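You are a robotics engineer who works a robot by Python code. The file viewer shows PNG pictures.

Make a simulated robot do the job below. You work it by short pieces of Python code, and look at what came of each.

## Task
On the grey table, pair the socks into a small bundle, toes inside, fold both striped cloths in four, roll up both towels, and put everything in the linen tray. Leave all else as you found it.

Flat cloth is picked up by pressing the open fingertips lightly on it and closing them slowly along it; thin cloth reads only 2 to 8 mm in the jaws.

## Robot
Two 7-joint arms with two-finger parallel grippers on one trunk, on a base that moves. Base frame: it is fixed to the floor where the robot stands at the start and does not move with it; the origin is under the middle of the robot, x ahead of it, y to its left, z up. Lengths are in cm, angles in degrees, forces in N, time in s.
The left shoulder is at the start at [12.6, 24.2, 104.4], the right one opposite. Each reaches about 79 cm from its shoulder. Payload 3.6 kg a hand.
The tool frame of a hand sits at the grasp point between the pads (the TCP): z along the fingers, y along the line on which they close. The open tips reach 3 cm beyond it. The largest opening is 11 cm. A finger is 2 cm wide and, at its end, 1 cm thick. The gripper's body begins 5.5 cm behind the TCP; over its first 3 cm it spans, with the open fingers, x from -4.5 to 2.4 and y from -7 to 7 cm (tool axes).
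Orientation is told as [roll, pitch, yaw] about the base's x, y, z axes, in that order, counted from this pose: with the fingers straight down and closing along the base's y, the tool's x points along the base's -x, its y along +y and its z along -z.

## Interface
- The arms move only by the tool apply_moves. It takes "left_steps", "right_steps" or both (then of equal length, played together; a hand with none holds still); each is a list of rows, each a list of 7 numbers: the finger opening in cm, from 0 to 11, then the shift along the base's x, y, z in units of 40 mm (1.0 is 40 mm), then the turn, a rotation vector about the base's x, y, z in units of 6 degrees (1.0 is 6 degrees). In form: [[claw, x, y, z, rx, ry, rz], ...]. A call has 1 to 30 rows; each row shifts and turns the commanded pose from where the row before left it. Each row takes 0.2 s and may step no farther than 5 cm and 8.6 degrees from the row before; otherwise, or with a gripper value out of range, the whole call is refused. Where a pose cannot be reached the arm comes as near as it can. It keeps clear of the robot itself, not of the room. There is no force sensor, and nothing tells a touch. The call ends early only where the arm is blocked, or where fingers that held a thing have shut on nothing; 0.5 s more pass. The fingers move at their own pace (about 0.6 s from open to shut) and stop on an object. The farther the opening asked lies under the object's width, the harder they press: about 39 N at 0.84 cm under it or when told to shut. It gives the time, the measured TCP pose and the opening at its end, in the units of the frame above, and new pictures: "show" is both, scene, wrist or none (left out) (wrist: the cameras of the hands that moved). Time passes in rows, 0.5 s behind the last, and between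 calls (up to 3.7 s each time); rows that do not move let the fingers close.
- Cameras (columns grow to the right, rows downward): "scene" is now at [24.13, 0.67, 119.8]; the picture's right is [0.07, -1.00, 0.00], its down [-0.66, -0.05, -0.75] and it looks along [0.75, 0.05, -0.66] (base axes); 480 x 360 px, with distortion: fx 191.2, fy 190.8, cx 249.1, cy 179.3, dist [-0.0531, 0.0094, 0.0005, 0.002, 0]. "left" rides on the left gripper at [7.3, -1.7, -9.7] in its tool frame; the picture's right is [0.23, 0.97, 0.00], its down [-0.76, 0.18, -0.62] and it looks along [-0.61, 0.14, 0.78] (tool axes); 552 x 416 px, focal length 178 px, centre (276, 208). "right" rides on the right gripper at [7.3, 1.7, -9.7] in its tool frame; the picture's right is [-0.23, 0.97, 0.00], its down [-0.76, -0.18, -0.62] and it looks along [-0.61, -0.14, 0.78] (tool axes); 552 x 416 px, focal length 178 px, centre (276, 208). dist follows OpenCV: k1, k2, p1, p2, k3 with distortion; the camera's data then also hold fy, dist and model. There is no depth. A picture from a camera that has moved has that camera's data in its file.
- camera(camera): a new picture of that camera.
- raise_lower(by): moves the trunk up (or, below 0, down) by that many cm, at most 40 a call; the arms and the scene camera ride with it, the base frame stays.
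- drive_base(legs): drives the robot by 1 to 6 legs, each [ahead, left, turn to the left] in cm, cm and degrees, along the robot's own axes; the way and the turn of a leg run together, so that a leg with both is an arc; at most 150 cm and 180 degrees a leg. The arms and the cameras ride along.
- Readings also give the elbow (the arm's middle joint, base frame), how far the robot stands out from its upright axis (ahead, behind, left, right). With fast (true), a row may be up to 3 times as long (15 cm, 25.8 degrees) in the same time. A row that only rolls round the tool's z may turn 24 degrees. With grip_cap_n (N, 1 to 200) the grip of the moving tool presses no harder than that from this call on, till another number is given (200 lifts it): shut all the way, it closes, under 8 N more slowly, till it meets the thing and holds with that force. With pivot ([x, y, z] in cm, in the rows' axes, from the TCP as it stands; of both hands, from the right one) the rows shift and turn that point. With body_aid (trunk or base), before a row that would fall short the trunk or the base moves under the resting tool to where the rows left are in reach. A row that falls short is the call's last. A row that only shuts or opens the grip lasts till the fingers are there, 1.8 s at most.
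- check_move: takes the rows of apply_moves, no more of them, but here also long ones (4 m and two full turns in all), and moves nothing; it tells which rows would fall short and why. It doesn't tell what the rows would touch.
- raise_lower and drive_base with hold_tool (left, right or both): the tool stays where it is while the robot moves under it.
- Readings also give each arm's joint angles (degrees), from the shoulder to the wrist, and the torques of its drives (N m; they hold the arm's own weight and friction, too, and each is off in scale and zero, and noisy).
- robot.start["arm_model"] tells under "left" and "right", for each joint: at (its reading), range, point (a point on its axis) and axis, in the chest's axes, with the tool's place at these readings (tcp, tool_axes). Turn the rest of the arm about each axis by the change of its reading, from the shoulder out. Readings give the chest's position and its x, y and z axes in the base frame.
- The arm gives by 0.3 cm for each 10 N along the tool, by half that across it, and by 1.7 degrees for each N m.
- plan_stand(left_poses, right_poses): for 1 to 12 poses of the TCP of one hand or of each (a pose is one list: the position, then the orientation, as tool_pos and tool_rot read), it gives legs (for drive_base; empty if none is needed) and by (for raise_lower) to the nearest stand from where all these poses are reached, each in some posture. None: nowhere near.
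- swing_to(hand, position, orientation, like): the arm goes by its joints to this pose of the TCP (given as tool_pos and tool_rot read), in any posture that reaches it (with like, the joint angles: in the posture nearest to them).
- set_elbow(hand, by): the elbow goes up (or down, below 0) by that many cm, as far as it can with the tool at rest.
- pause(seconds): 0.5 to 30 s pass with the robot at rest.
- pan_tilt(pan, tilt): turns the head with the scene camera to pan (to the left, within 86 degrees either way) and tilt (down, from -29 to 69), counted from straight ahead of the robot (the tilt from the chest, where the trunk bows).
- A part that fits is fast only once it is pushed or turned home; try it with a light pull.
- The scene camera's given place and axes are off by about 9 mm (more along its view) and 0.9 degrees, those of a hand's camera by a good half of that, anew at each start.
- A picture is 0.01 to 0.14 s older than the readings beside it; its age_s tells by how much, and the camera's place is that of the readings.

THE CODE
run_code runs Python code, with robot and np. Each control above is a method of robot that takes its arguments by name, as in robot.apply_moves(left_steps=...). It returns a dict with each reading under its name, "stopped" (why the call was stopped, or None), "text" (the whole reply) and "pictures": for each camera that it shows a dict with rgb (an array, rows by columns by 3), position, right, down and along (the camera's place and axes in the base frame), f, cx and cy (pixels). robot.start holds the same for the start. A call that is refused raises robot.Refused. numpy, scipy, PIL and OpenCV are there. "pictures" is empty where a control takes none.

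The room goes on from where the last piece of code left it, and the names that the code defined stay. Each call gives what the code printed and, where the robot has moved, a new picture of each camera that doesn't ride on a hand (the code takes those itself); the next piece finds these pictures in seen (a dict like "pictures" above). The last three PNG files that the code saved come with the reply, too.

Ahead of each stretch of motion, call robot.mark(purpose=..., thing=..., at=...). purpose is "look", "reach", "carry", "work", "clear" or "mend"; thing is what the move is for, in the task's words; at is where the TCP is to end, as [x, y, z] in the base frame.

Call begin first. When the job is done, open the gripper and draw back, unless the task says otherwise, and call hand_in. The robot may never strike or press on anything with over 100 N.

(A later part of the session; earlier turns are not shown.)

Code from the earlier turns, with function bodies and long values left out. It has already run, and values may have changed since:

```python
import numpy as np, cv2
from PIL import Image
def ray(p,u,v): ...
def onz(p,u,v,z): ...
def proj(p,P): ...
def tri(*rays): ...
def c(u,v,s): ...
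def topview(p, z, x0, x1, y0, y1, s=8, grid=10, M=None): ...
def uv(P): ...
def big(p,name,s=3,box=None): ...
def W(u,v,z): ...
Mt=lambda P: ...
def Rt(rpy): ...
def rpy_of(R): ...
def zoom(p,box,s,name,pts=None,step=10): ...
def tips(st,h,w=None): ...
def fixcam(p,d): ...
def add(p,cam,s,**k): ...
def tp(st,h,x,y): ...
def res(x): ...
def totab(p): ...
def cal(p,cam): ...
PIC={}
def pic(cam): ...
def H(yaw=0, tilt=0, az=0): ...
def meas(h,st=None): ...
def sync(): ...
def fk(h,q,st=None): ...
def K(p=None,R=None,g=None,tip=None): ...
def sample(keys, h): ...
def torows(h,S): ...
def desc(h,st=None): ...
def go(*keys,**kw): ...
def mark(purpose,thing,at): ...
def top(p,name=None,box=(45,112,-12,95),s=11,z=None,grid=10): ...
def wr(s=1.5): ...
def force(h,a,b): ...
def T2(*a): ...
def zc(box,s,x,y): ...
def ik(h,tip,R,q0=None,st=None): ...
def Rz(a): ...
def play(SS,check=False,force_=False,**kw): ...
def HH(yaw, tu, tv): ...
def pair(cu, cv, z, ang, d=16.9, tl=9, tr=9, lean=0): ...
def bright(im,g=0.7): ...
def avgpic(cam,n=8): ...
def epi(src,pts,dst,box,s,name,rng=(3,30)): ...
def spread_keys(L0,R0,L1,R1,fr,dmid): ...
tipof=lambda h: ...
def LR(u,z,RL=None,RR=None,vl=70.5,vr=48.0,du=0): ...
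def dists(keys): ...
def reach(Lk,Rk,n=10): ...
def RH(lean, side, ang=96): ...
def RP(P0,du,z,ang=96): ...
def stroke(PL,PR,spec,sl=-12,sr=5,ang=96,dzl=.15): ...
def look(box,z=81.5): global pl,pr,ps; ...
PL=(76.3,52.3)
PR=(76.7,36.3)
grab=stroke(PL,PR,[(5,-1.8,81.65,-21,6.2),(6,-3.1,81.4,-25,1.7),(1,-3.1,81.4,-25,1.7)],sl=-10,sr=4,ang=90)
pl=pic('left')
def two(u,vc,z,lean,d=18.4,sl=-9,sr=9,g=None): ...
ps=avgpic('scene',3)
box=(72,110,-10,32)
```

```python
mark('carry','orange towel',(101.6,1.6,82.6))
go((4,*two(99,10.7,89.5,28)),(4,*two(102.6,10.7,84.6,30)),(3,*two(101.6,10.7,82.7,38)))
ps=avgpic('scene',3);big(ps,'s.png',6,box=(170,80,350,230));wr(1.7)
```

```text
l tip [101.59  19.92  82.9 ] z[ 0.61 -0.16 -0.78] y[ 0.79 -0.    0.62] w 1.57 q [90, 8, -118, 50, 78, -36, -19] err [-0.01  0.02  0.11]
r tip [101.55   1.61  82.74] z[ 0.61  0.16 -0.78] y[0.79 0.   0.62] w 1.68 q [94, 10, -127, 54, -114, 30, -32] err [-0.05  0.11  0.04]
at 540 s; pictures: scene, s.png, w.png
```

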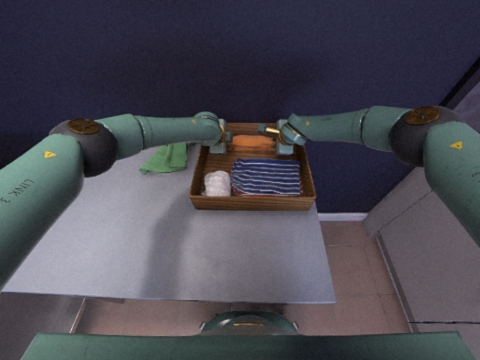

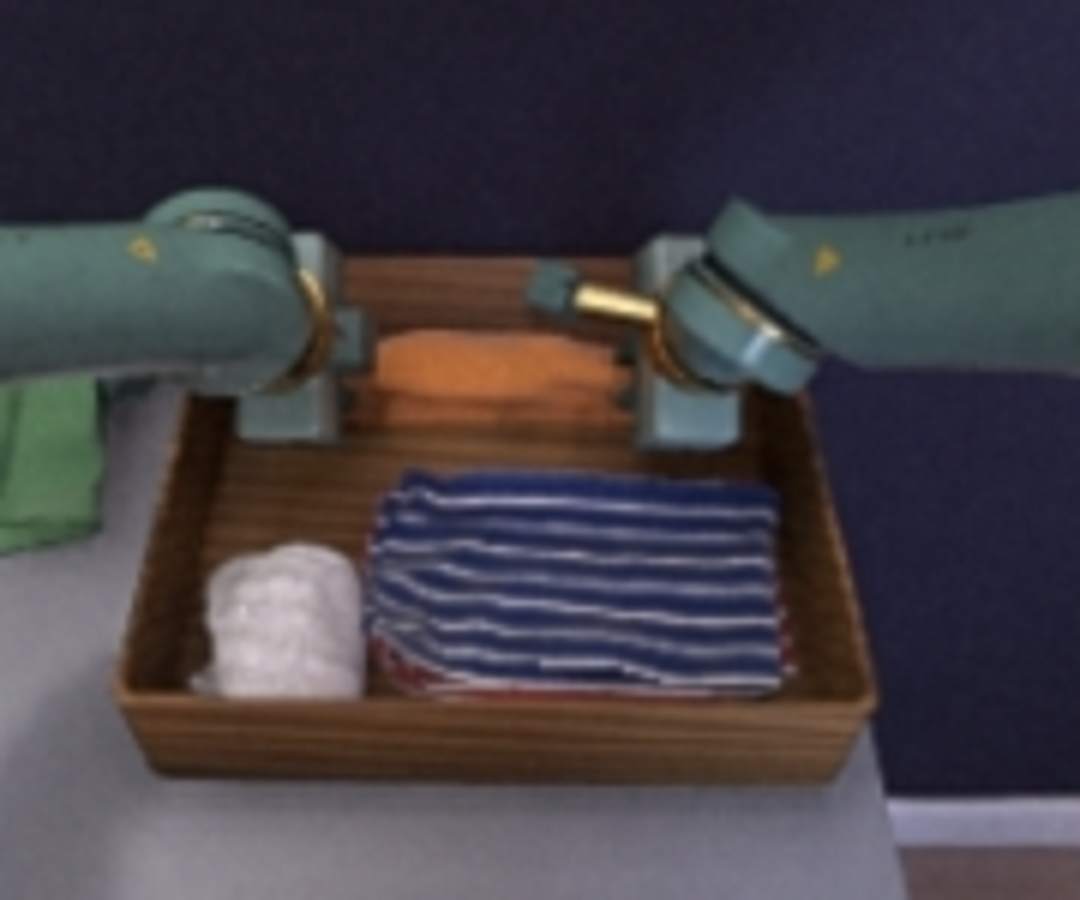

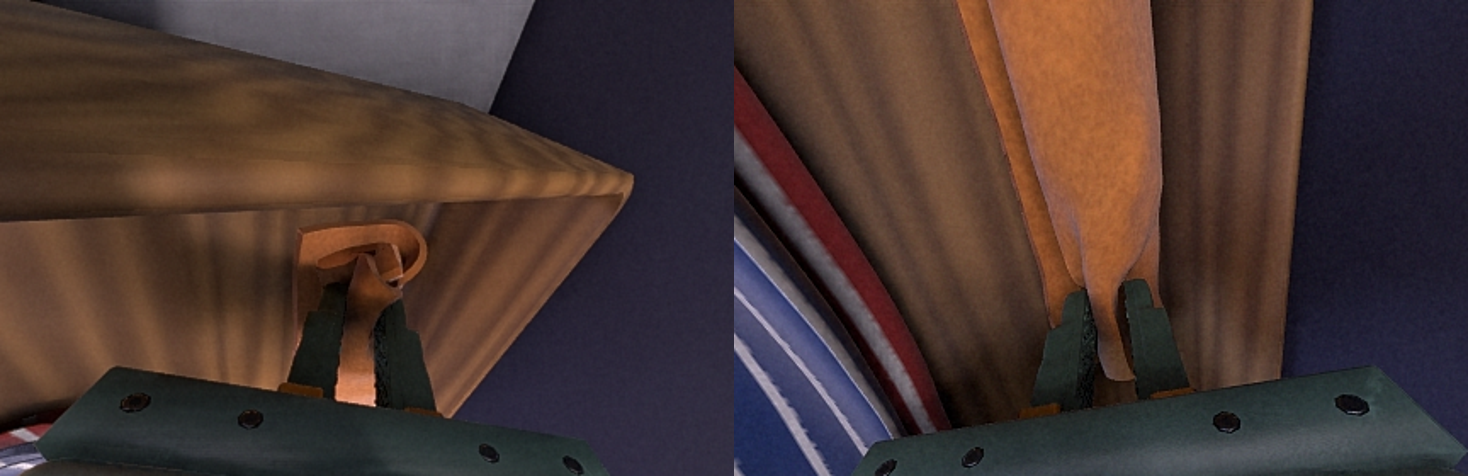

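```python
pl=avgpic('left',4);pr=avgpic('right',3)
Image.fromarray(np.hstack([bright(zoom(pl,(220,110,330,200),8,None)),bright(zoom(pr,(180,60,330,240),4,None))])).save('a.png')
print(pl['position'])
```

```text
[93.2150947  29.04244294 91.25176784]
at 540 s; pictures: a.png
```

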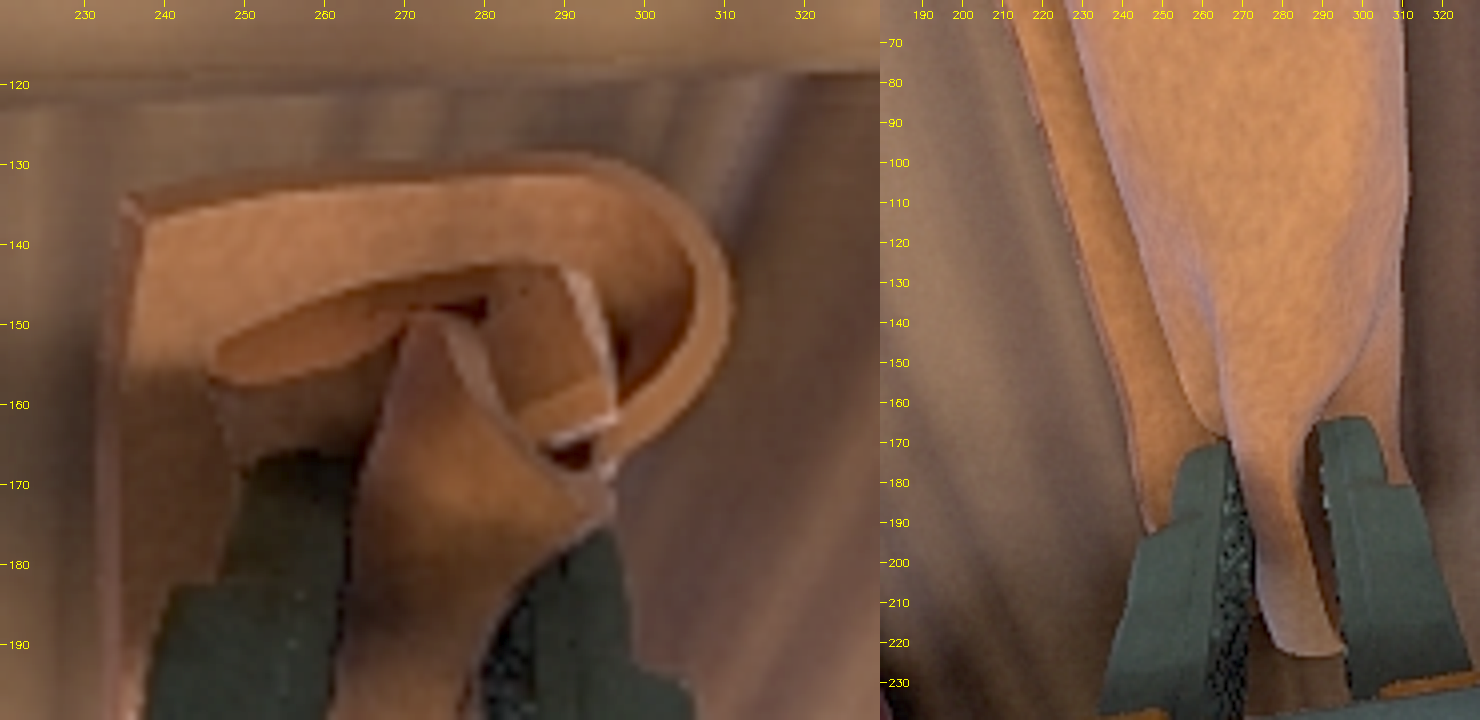

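```python
mark('clear','orange towel',(88,3,98))
go((3,*two(100.5,10.7,83.4,38,g=3.3)),(3,*two(97.7,10.7,87.8,36,g=3.5)),(5,*two(88,12,98,22,g=4)))
ps=avgpic('scene',6);big(ps,'s.png',6,box=(170,80,350,230));wr(1.7)
box=(72,110,-10,32)
Image.fromarray(np.hstack([bright(top(p,None,box,s=12,z=83,grid=5)) for p in (ps,PIC['left'],PIC['right'])])).save('a.png')
```

```text
l tip [87.99 21.24 98.11] z[ 0.37 -0.16 -0.92] y[0.93 0.   0.37] w 4.03 q [117, 26, -117, 94, 105, -62, -5] err [-0.01  0.04  0.01]
r tip [87.99  2.9  98.09] z[ 0.37  0.16 -0.91] y[ 0.93 -0.    0.38] w 3.86 q [120, 24, -122, 95, -105, 58, -36] err [-0.02  0.1   0.08]
at 544 s; pictures: scene, s.png, w.png, a.png
```

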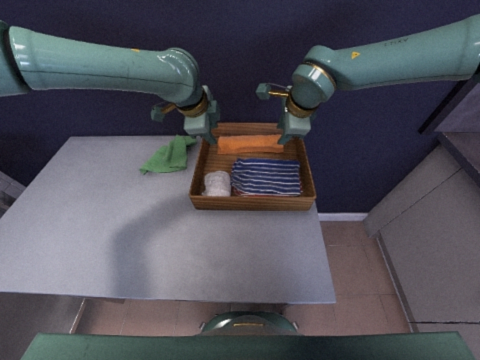

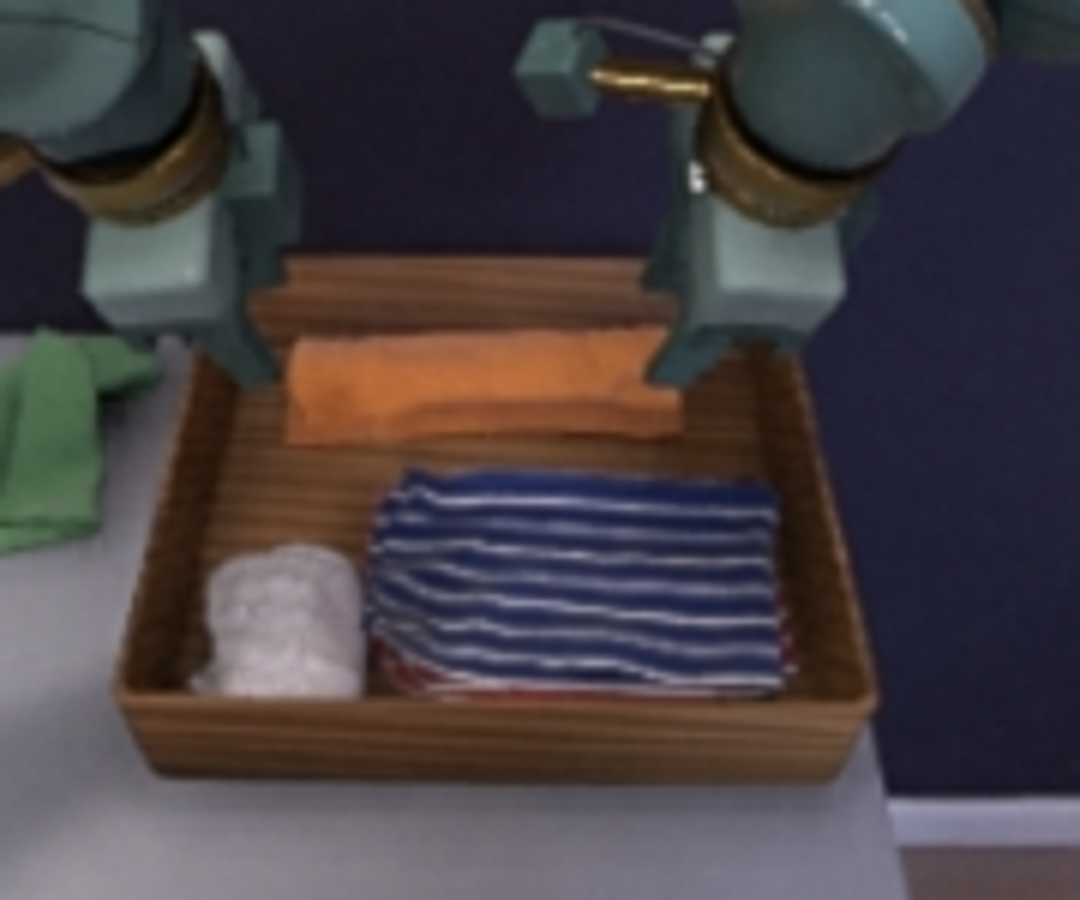

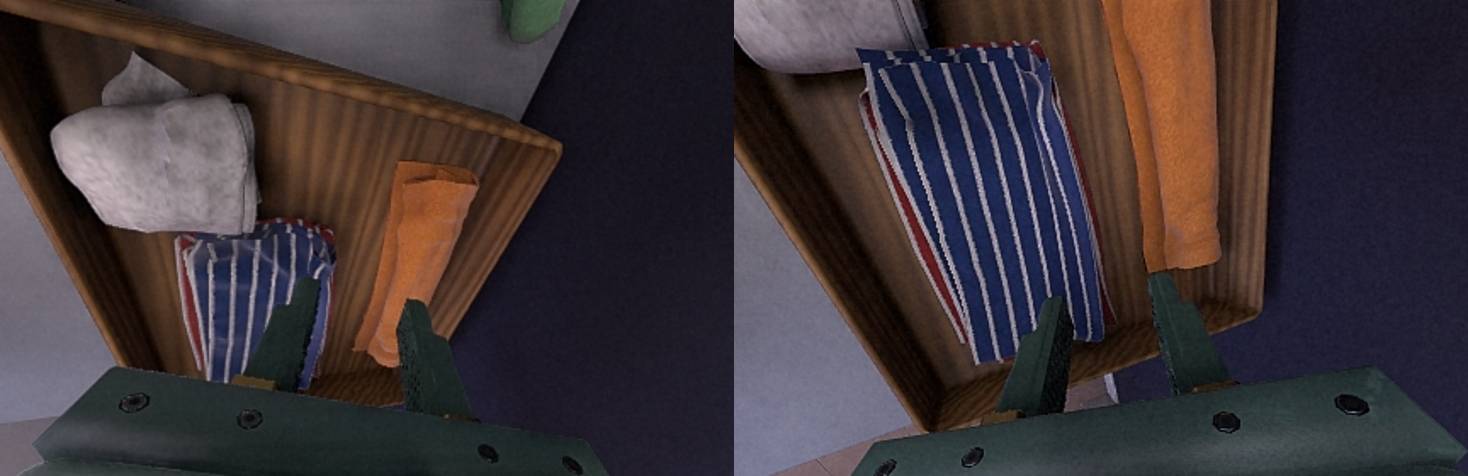

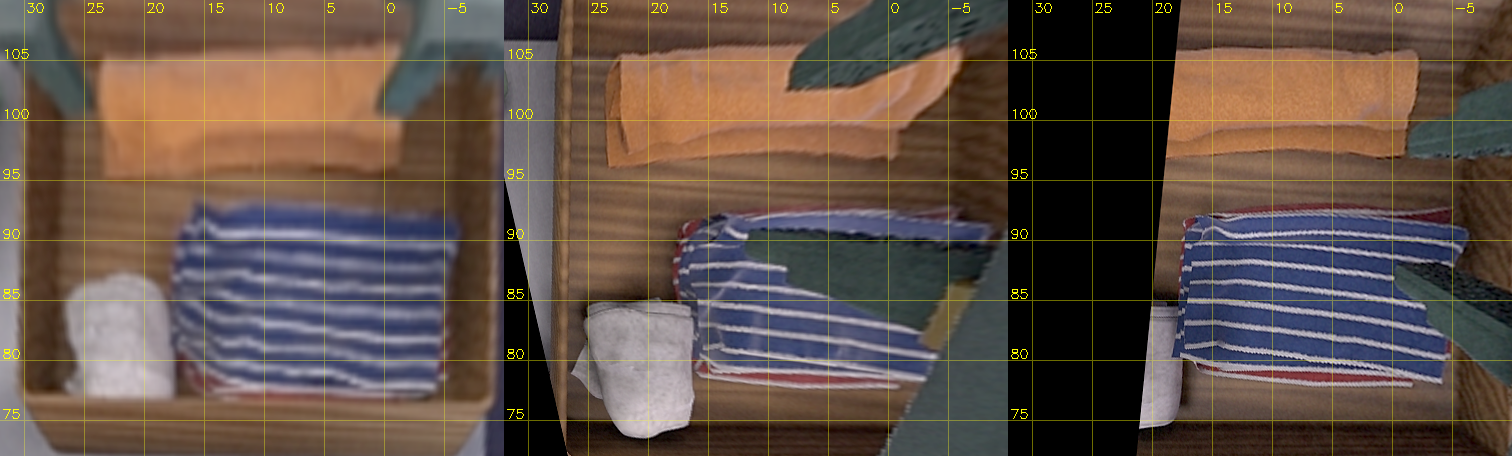

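```python
kw2=dict(d=13,sl=-12,sr=12)
keys=[(6,*two(102.5,10.7,88,31,g=0.5,**kw2)),(3,*two(104.1,10.7,83.7,32,**kw2)),(8,*two(96.8,10.7,83.7,30,**kw2))]
go(*keys,check=True)
mark('work','orange towel',(96.8,4.2,83.7))
go(*keys)
ps=avgpic('scene',4);big(ps,'s.png',6,box=(170,80,350,230));wr(1.7)
```

```text
rows 17 max step 3.6 cm 1.6 deg left hand would fall short: row 9 (row 9: the arm is stretched; short by 0.5 cm and 0.0 degrees; another posture of the arm reaches the last pose; with body_aid the robot looks for a place from which the rows are in reach)
Traceback (most recent call last):
  File "code169", line 6, in <module>
    go(*keys)
    ~~^^^^^^^
  File "code11", line 95, in go
    def go(*keys,**kw): return play({h:sample(keys,h) for h in('left','right')},**kw)
                               ~~~~^^^^^^^^^^^^^^^^^^^^^^^^^^^^^^^^^^^^^^^^^^^^^^^^^^
  File "code39", line 9, in play
    if 'every row is in reach' not in t: raise RuntimeError(t)
                                         ^^^^^^^^^^^^^^^^^^^^^
RuntimeError: left hand would fall short: row 9 (row 9: the arm is stretched; short by 0.5 cm and 0.0 degrees; another posture of the arm reaches the last pose; with body_aid the robot looks for a place from which the rows are in reach)
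at 544 s; pictures: scene
```

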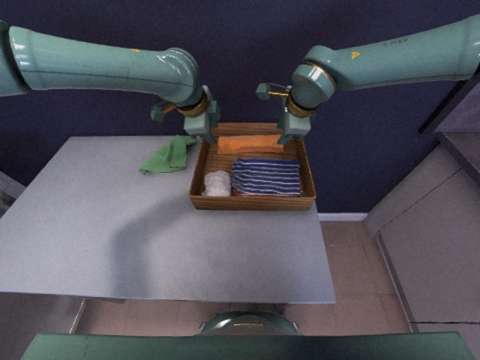

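```python
keys=[(6,*two(102.3,11,88,35,g=0.5,**kw2)),(3,*two(104.1,11,83.8,37,**kw2)),(8,*two(97,11,83.7,32,**kw2))]
mark('work','orange towel',(97,4.5,83.7))
go(*keys)
ps=avgpic('scene',4);big(ps,'s.png',6,box=(170,80,350,230));wr(1.7)
```

```text
l tip [97.02 17.52 83.77] z[ 0.52 -0.21 -0.83] y[0.85 0.   0.53] w 0.49 q [94, 12, -119, 64, 83, -40, -13] err [ 0.03  0.02 -0.03]
r tip [96.99  4.52 83.77] z[ 0.52  0.21 -0.83] y[ 0.85 -0.    0.53] w 0.52 q [97, 14, -124, 67, -116, 36, -30] err [-0.02  0.02  0.06]
at 548 s; pictures: scene, s.png, w.png
```

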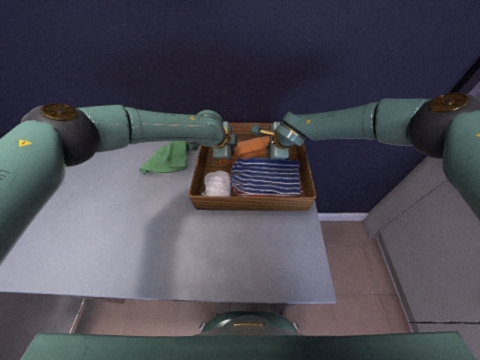

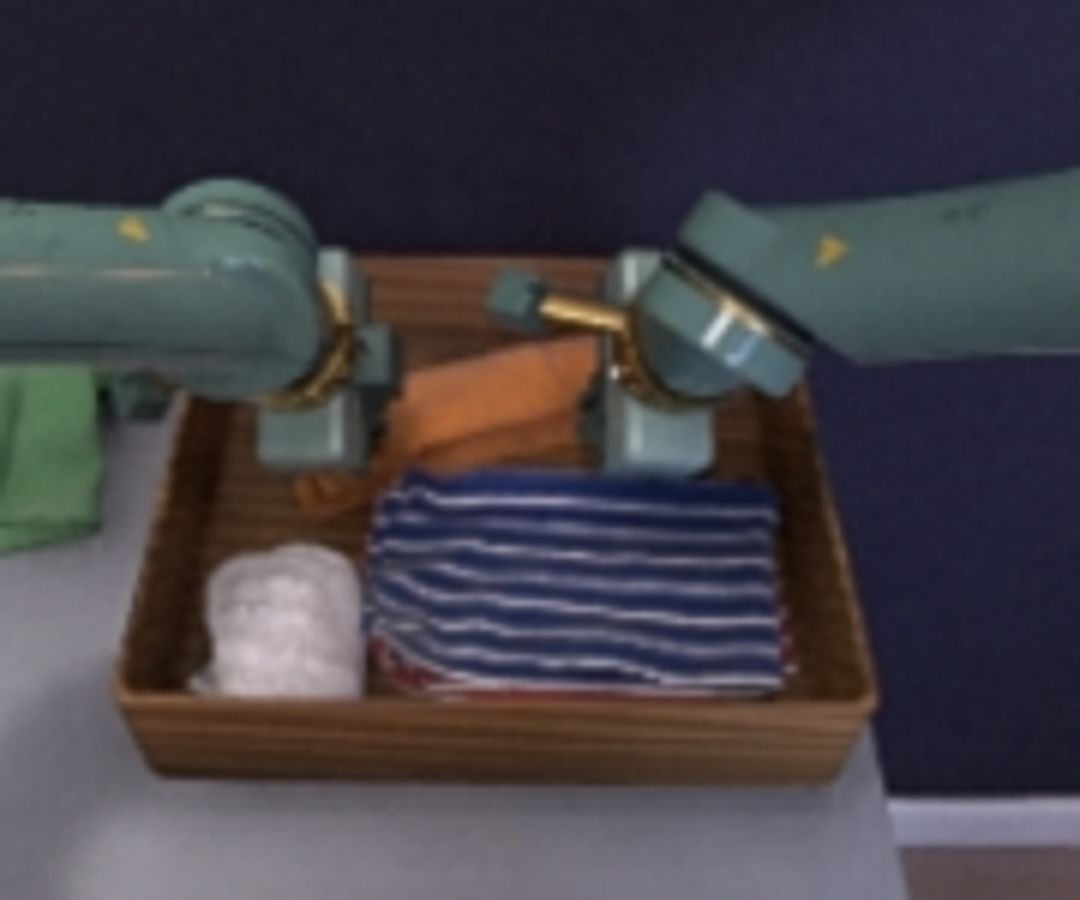

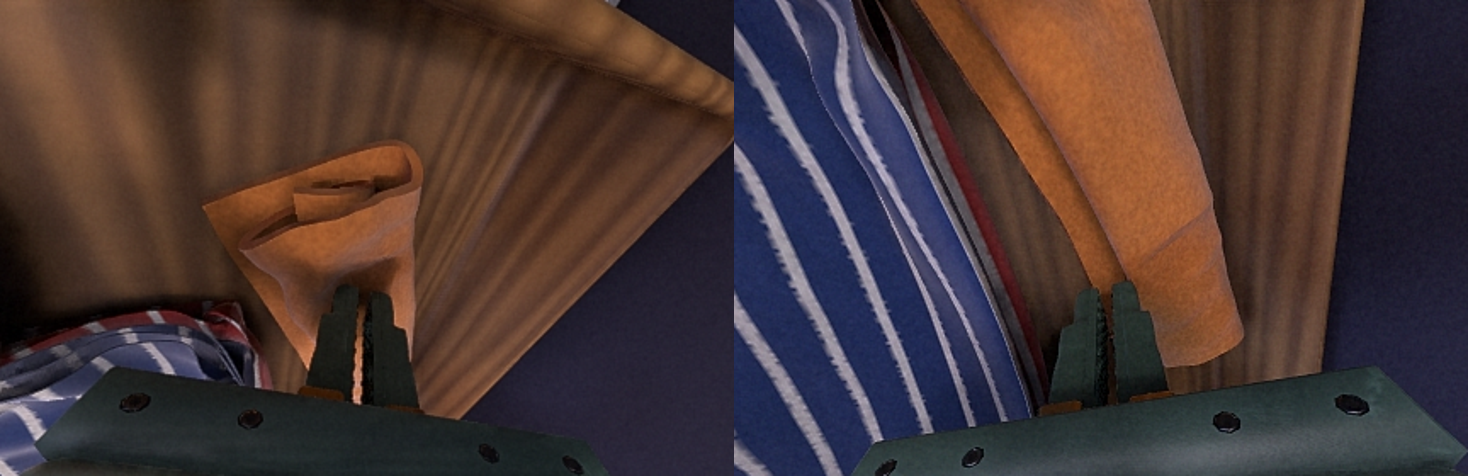

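```python
pl=avgpic('left',5)
Image.fromarray(bright(zoom(pl,(170,70,320,190),9,None))).save('a.png')
```

```text
at 548 s; pictures: a.png
```

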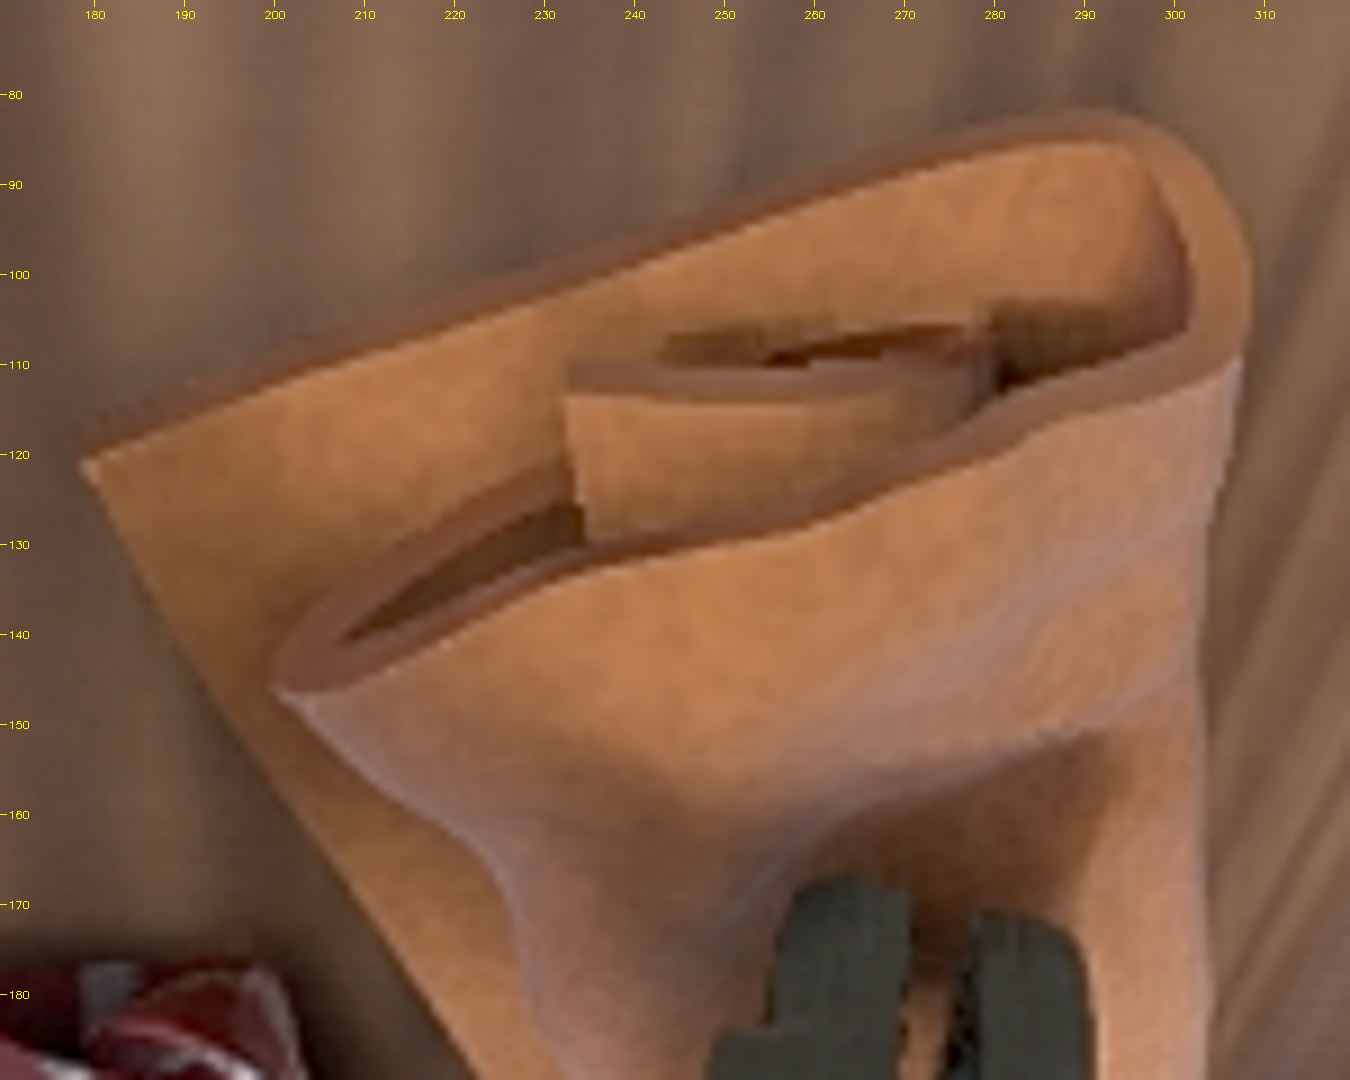

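```python
mark('mend','orange towel',(103.5,17.5,83.8))
go((6,K(tip=(103.8,17.8,83.85),R=RH(37,-12,90)),K(tip=(97,4.5,88))))
keys=[(3,K(tip=(102,18,88),R=H(-100,35,-10),g=2),K(tip=(96.5,4,89),R=H(-105,30,10),g=2)),(10,K(tip=(97,18.7,87.5),R=HH(-180,26,-3),g=4),K(tip=(97,2.8,87.5),R=HH(-180,26,3),g=4))]
go(*keys,check=True)
mark('mend','orange towel',(97,2.8,87.5))
go(*keys)
ps=avgpic('scene',4);big(ps,'s.png',6,box=(170,80,350,230));wr(1.7)
box=(88,108,-6,28)
Image.fromarray(np.hstack([bright(top(p,None,box,s=15,z=81.4,grid=2)) for p in (ps,PIC['left'],PIC['right'])])).save('a.png')
```

```text
l tip [103.81  17.84  83.86] z[ 0.59 -0.21 -0.78] y[0.8 0.  0.6] w 0.49 q [86, 2, -110, 35, 94, -37, -42] err [0.01 0.05 0.02]
r tip [96.98  4.55 88.11] z[ 0.52  0.21 -0.83] y[ 0.85 -0.    0.53] w 0.52 q [102, 16, -123, 71, -114, 40, -32] err [-0.03  0.05  0.1 ]
rows 13 max step 2.0 cm 8.1 deg every row is in reach
l tip [96.99 18.7  87.5 ] z[ 0.44 -0.05 -0.9 ] y[-0.01 -1.    0.04] w 3.97 q [99, 8, -117, 60, 97, -58, -103] err [-0.02 -0.   -0.  ]
r tip [96.95  2.9  87.6 ] z[ 0.44  0.05 -0.9 ] y[ 0.01 -1.   -0.05] w 4.03 q [98, 13, -114, 64, -118, 60, 45] err [-0.05  0.11  0.1 ]
at 552 s; pictures: scene, s.png, w.png, a.png
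```

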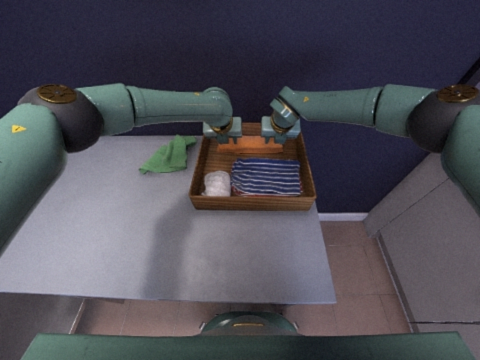

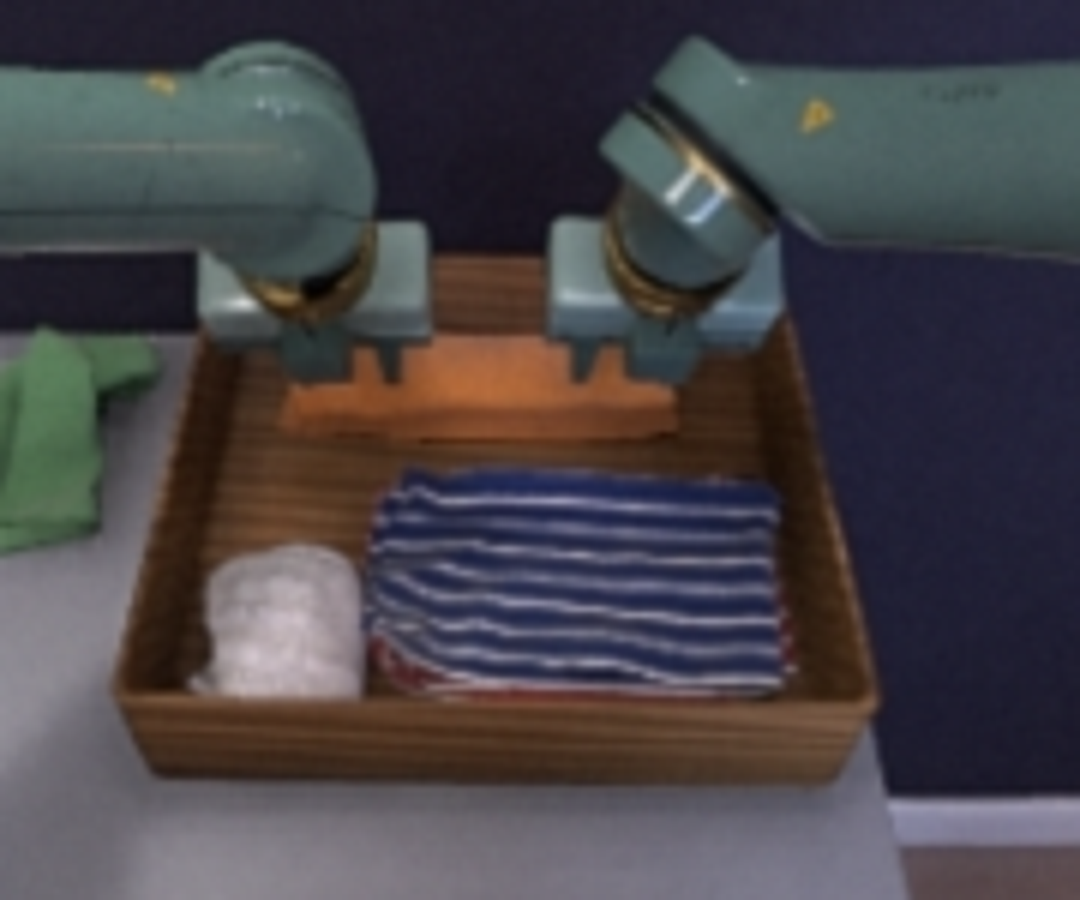

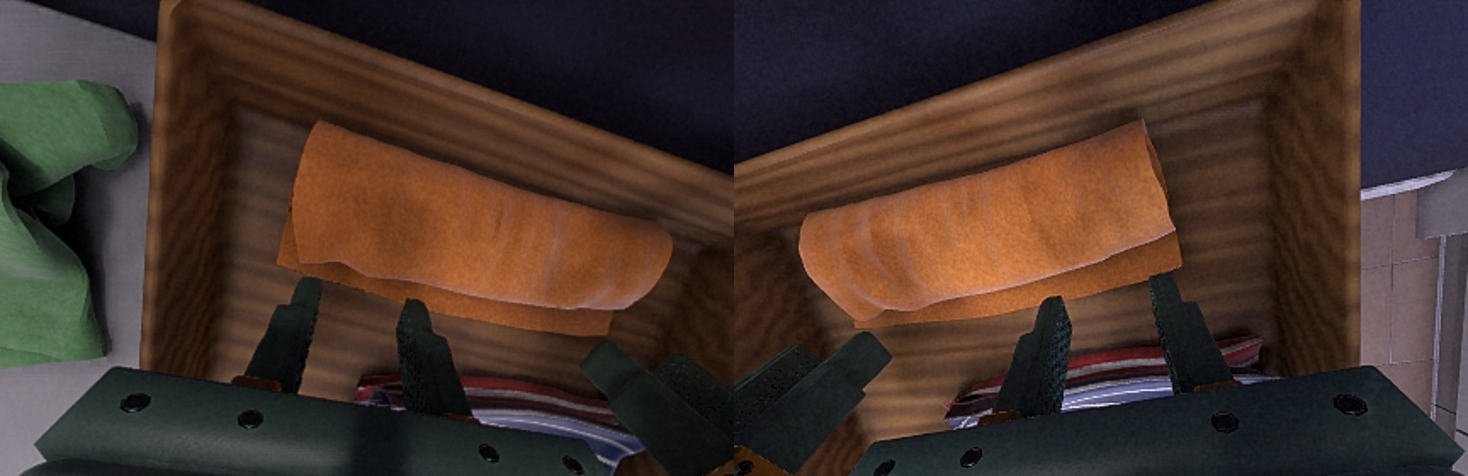

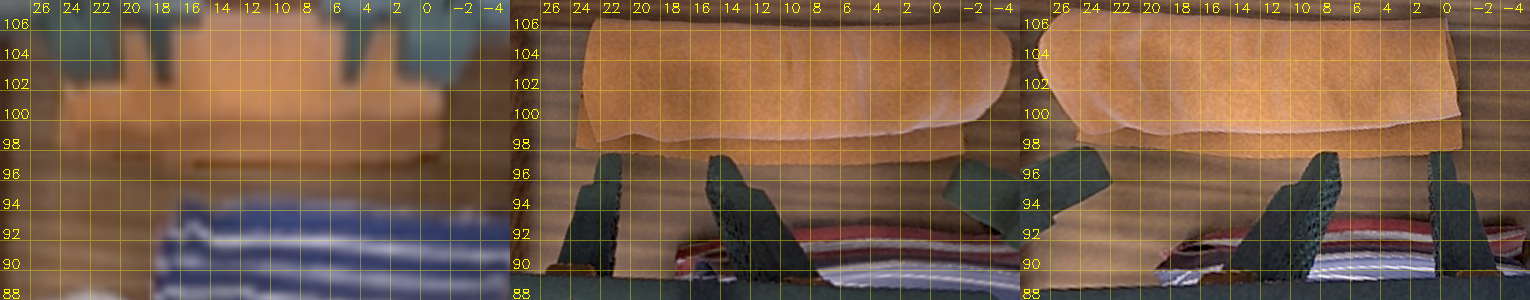

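```python
pl=avgpic('left',4);pr=avgpic('right',4)
a=np.vstack([bright(zoom(pl,(200,130,440,210),6,None)),bright(zoom(pr,(110,130,350,210),6,None))])
Image.fromarray(a).save('a.png')
print(T2(('left',417,197),('right',323,156)),T2(('left',223,155),('right',131,193)))
```

```text
(array([97.9, -1.3, 82.4]), [0.19, 0.19]) (array([98.4, 23.5, 82.1]), [0.2, 0.2])
at 552 s; pictures: a.png
```

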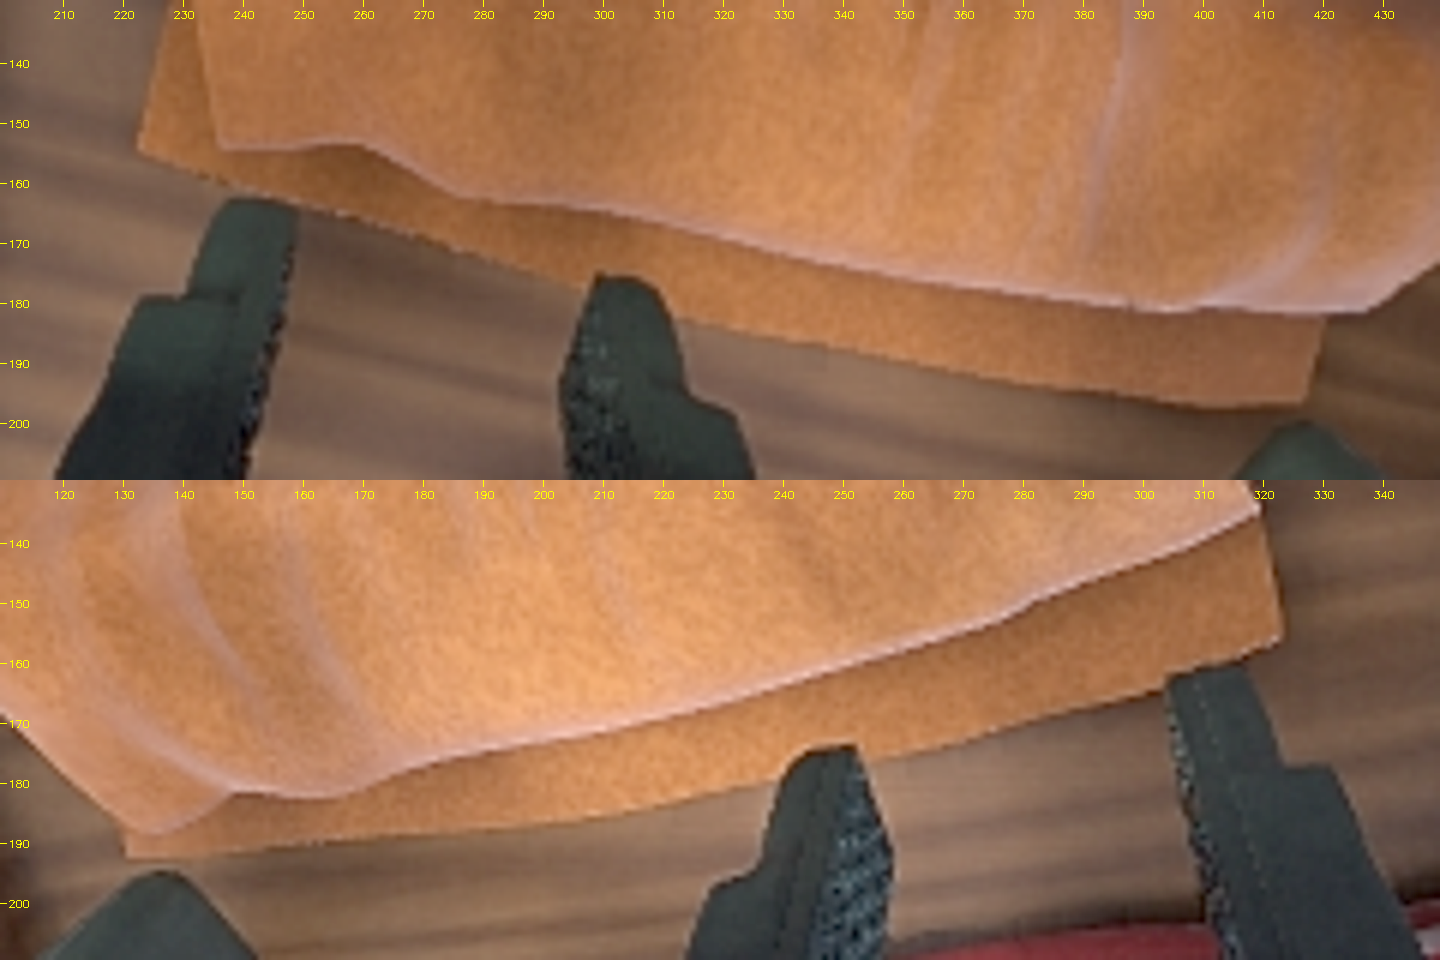

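```python
mark('mend','orange towel',(99,2.5,81.9))
go((4,K(tip=(98.2,19,83.3),g=3.8),K(tip=(98.2,2.5,83.2),g=3.8)),(3,K(tip=(99.2,19,82.0)),K(tip=(99.1,2.5,81.9))))
wr(1.7)
```

```text
l tip [99.2  19.04 81.96] z[ 0.44 -0.05 -0.9 ] y[-0.01 -1.    0.05] w 3.86 q [89, 2, -113, 41, 97, -54, -116] err [ 0.01  0.04 -0.04]
r tip [99.08  2.53 81.97] z[ 0.44  0.04 -0.9 ] y[ 0.01 -1.   -0.04] w 3.71 q [89, 7, -112, 46, -115, 55, 36] err [-0.02  0.04  0.08]
at 555 s; pictures: scene, w.png
```

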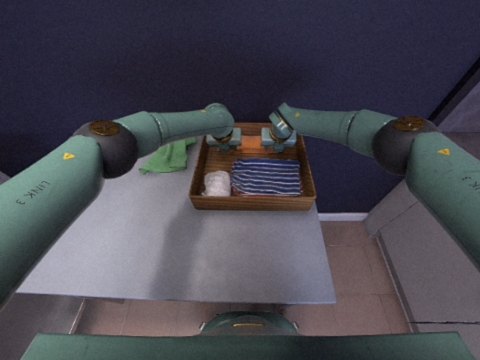

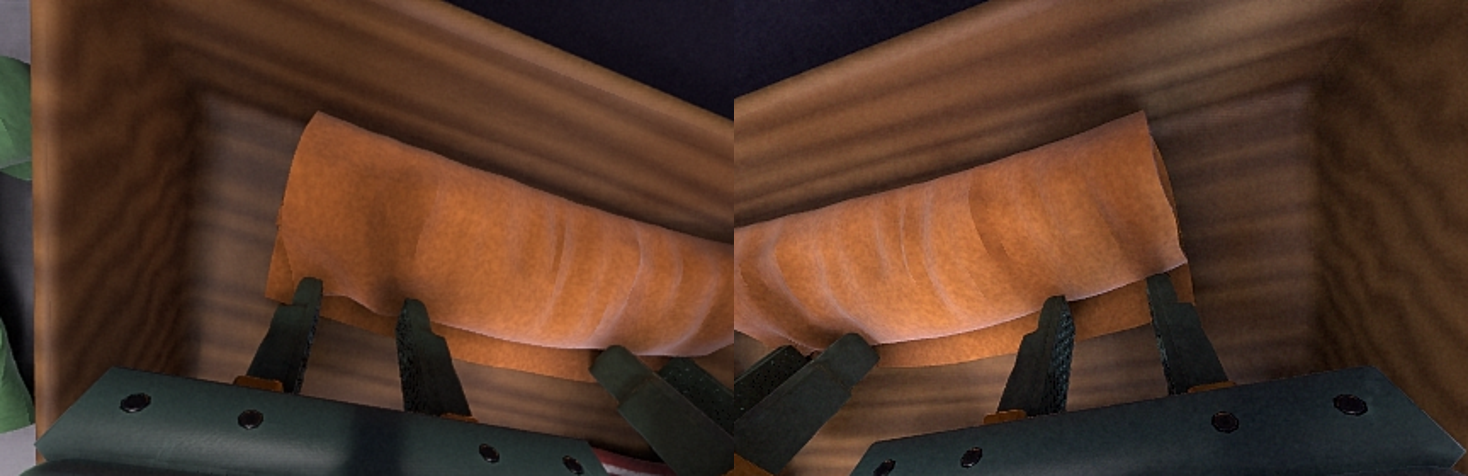

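```python
go((2,K(tip=(98.8,19,81.5)),K(tip=(98.9,2.5,81.45))))
go((7,K(g=0),K(g=0)),(1,K(),K()))
wr(1.7)
```

```text
l tip [98.88 19.07 81.79] z[ 0.44 -0.04 -0.9 ] y[-0.01 -1.    0.04] w 3.57 q [89, 3, -114, 43, 96, -54, -115] err [0.08 0.05 0.29]
r tip [98.9   2.54 81.69] z[ 0.44  0.04 -0.9 ] y[ 0.01 -1.   -0.04] w 3.71 q [89, 7, -112, 47, -115, 54, 37] err [-0.    0.05  0.24]
l tip [98.81 19.05 81.73] z[ 0.44 -0.05 -0.9 ] y[-0.01 -1.    0.05] w 0.61 q [89, 3, -114, 44, 96, -54, -115] err [0.01 0.06 0.23]
r tip [98.89  2.62 81.7 ] z[ 0.44  0.05 -0.9 ] y[ 0.02 -1.   -0.05] w 0.32 q [89, 7, -112, 47, -115, 54, 37] err [-0.01  0.11  0.25]
at 564 s; pictures: scene, w.png
```

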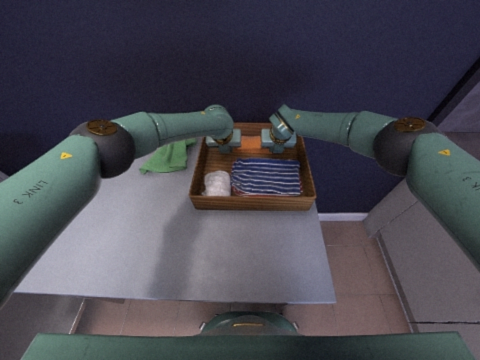

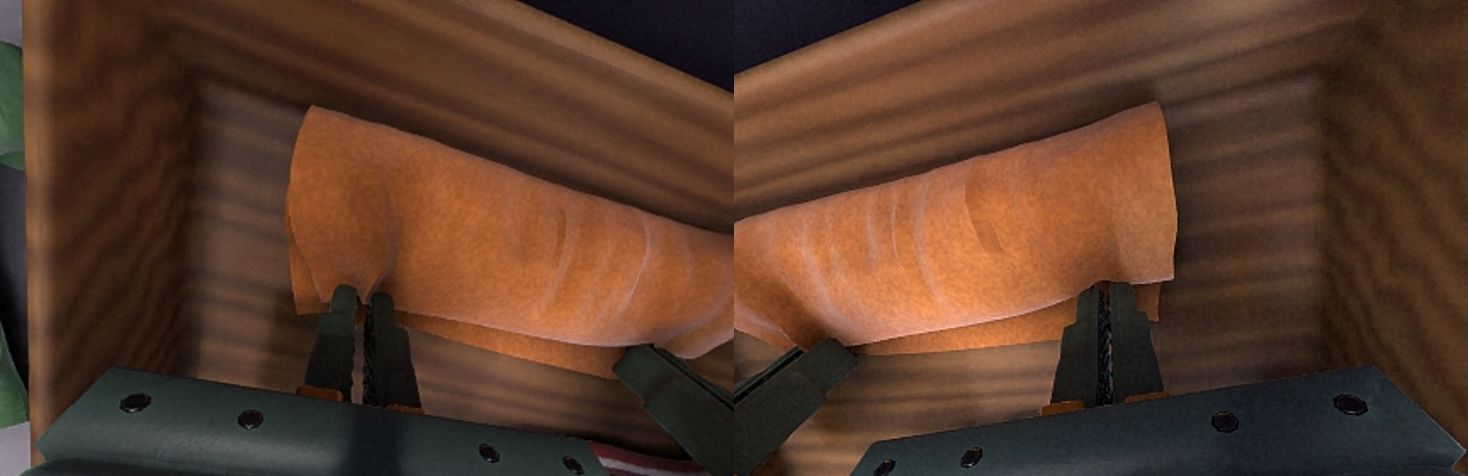

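```python
mark('mend','orange towel',(96,2.5,102))
go((4,K(tip=(98,19,87)),K(tip=(98,2.5,87))),(6,K(tip=(97,19,102),R=HH(-180,24,-5)),K(tip=(97,2.5,102),R=HH(-180,24,5))))
ps=avgpic('scene',2);big(ps,'s.png',6,box=(170,60,350,210));wr(1.7)
```

```text
l tip [ 96.99  19.04 102.  ] z[ 0.41 -0.08 -0.91] y[-0.01 -1.    0.08] w 0.61 q [112, 12, -109, 64, 114, -74, -106] err [-0.01  0.04 -0.  ]
r tip [ 97.     2.58 102.02] z[ 0.4   0.08 -0.91] y[ 0.02 -1.   -0.08] w 0.32 q [112, 16, -109, 66, -108, 74, 31] err [0.01 0.07 0.02]
at 567 s; pictures: scene, s.png, w.png
```

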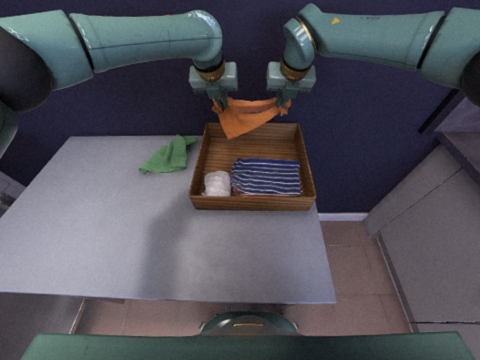

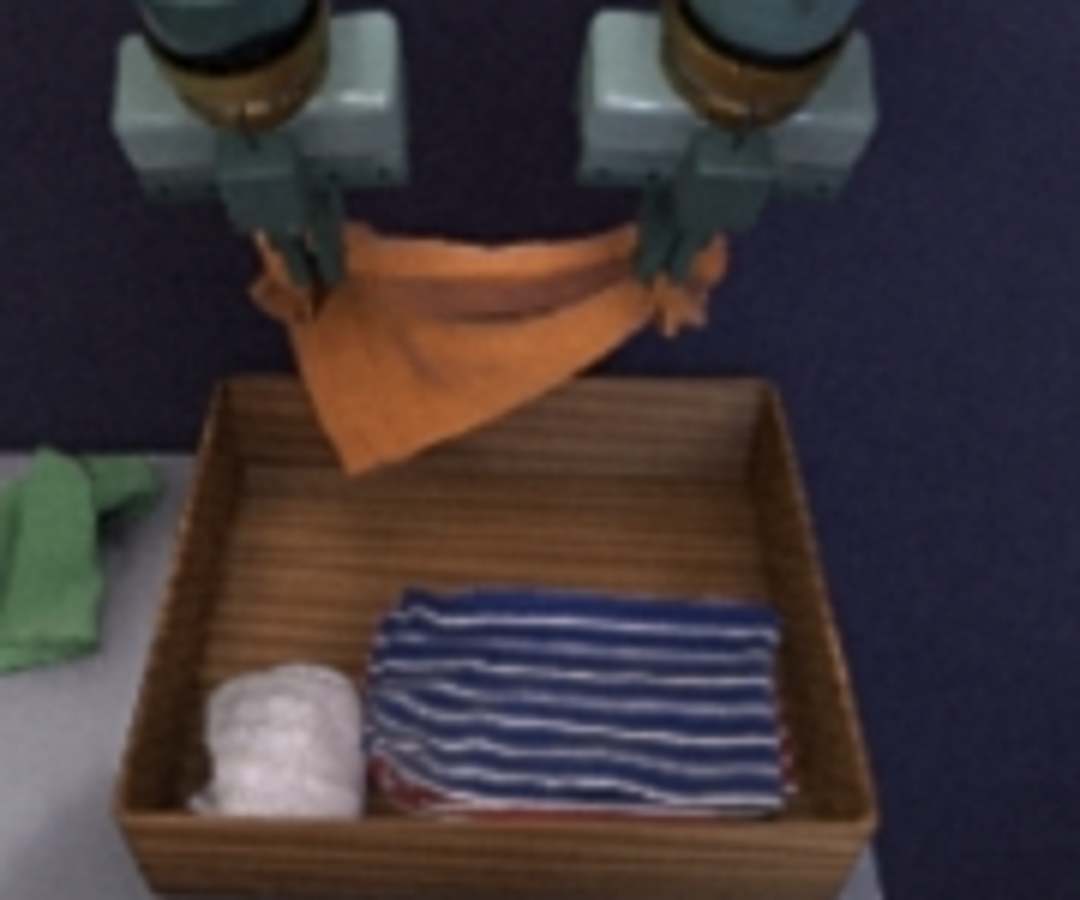

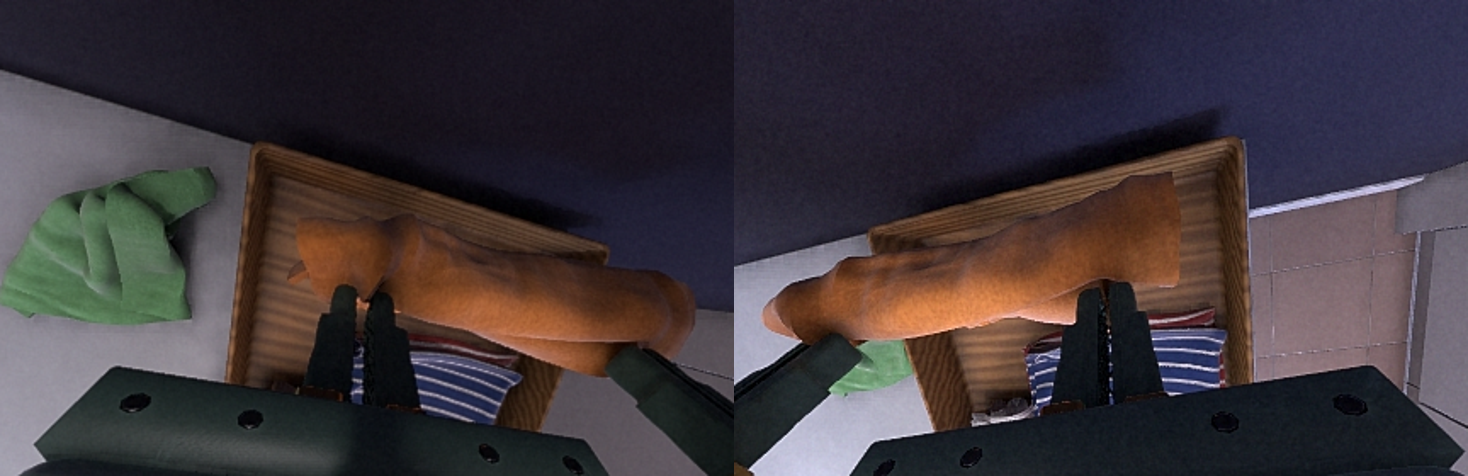

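```python
mark('mend','orange towel',(74,37,81.5))
go((7,K(tip=(78,22,100),R=HH(-180,12,-6)),K(tip=(78,5.5,100),R=HH(-180,12,6))))
ST=robot.drive_base(legs=[[0,31,0]]);sync();print(tipof('left'),tipof('right'))
ps=avgpic('scene',2);big(ps,'s.png',6,box=(150,100,330,250));wr(1.7)
```

```text
l tip [ 77.99  22.07 100.  ] z[ 0.21 -0.1  -0.97] y[-0.01 -1.    0.1 ] w 0.58 q [123, 31, -115, 110, 116, -75, -82] err [-0.02  0.06  0.  ]
r tip [ 77.94   5.53 100.07] z[ 0.21  0.1  -0.97] y[ 0.01 -1.   -0.1 ] w 0.32 q [118, 26, -108, 108, -110, 80, 58] err [-0.07  0.05  0.07]
[77.9876183  52.81987833 99.98057946] [ 77.89057112  36.31950356 100.04380756]
at 571 s; pictures: scene, s.png, w.png
```

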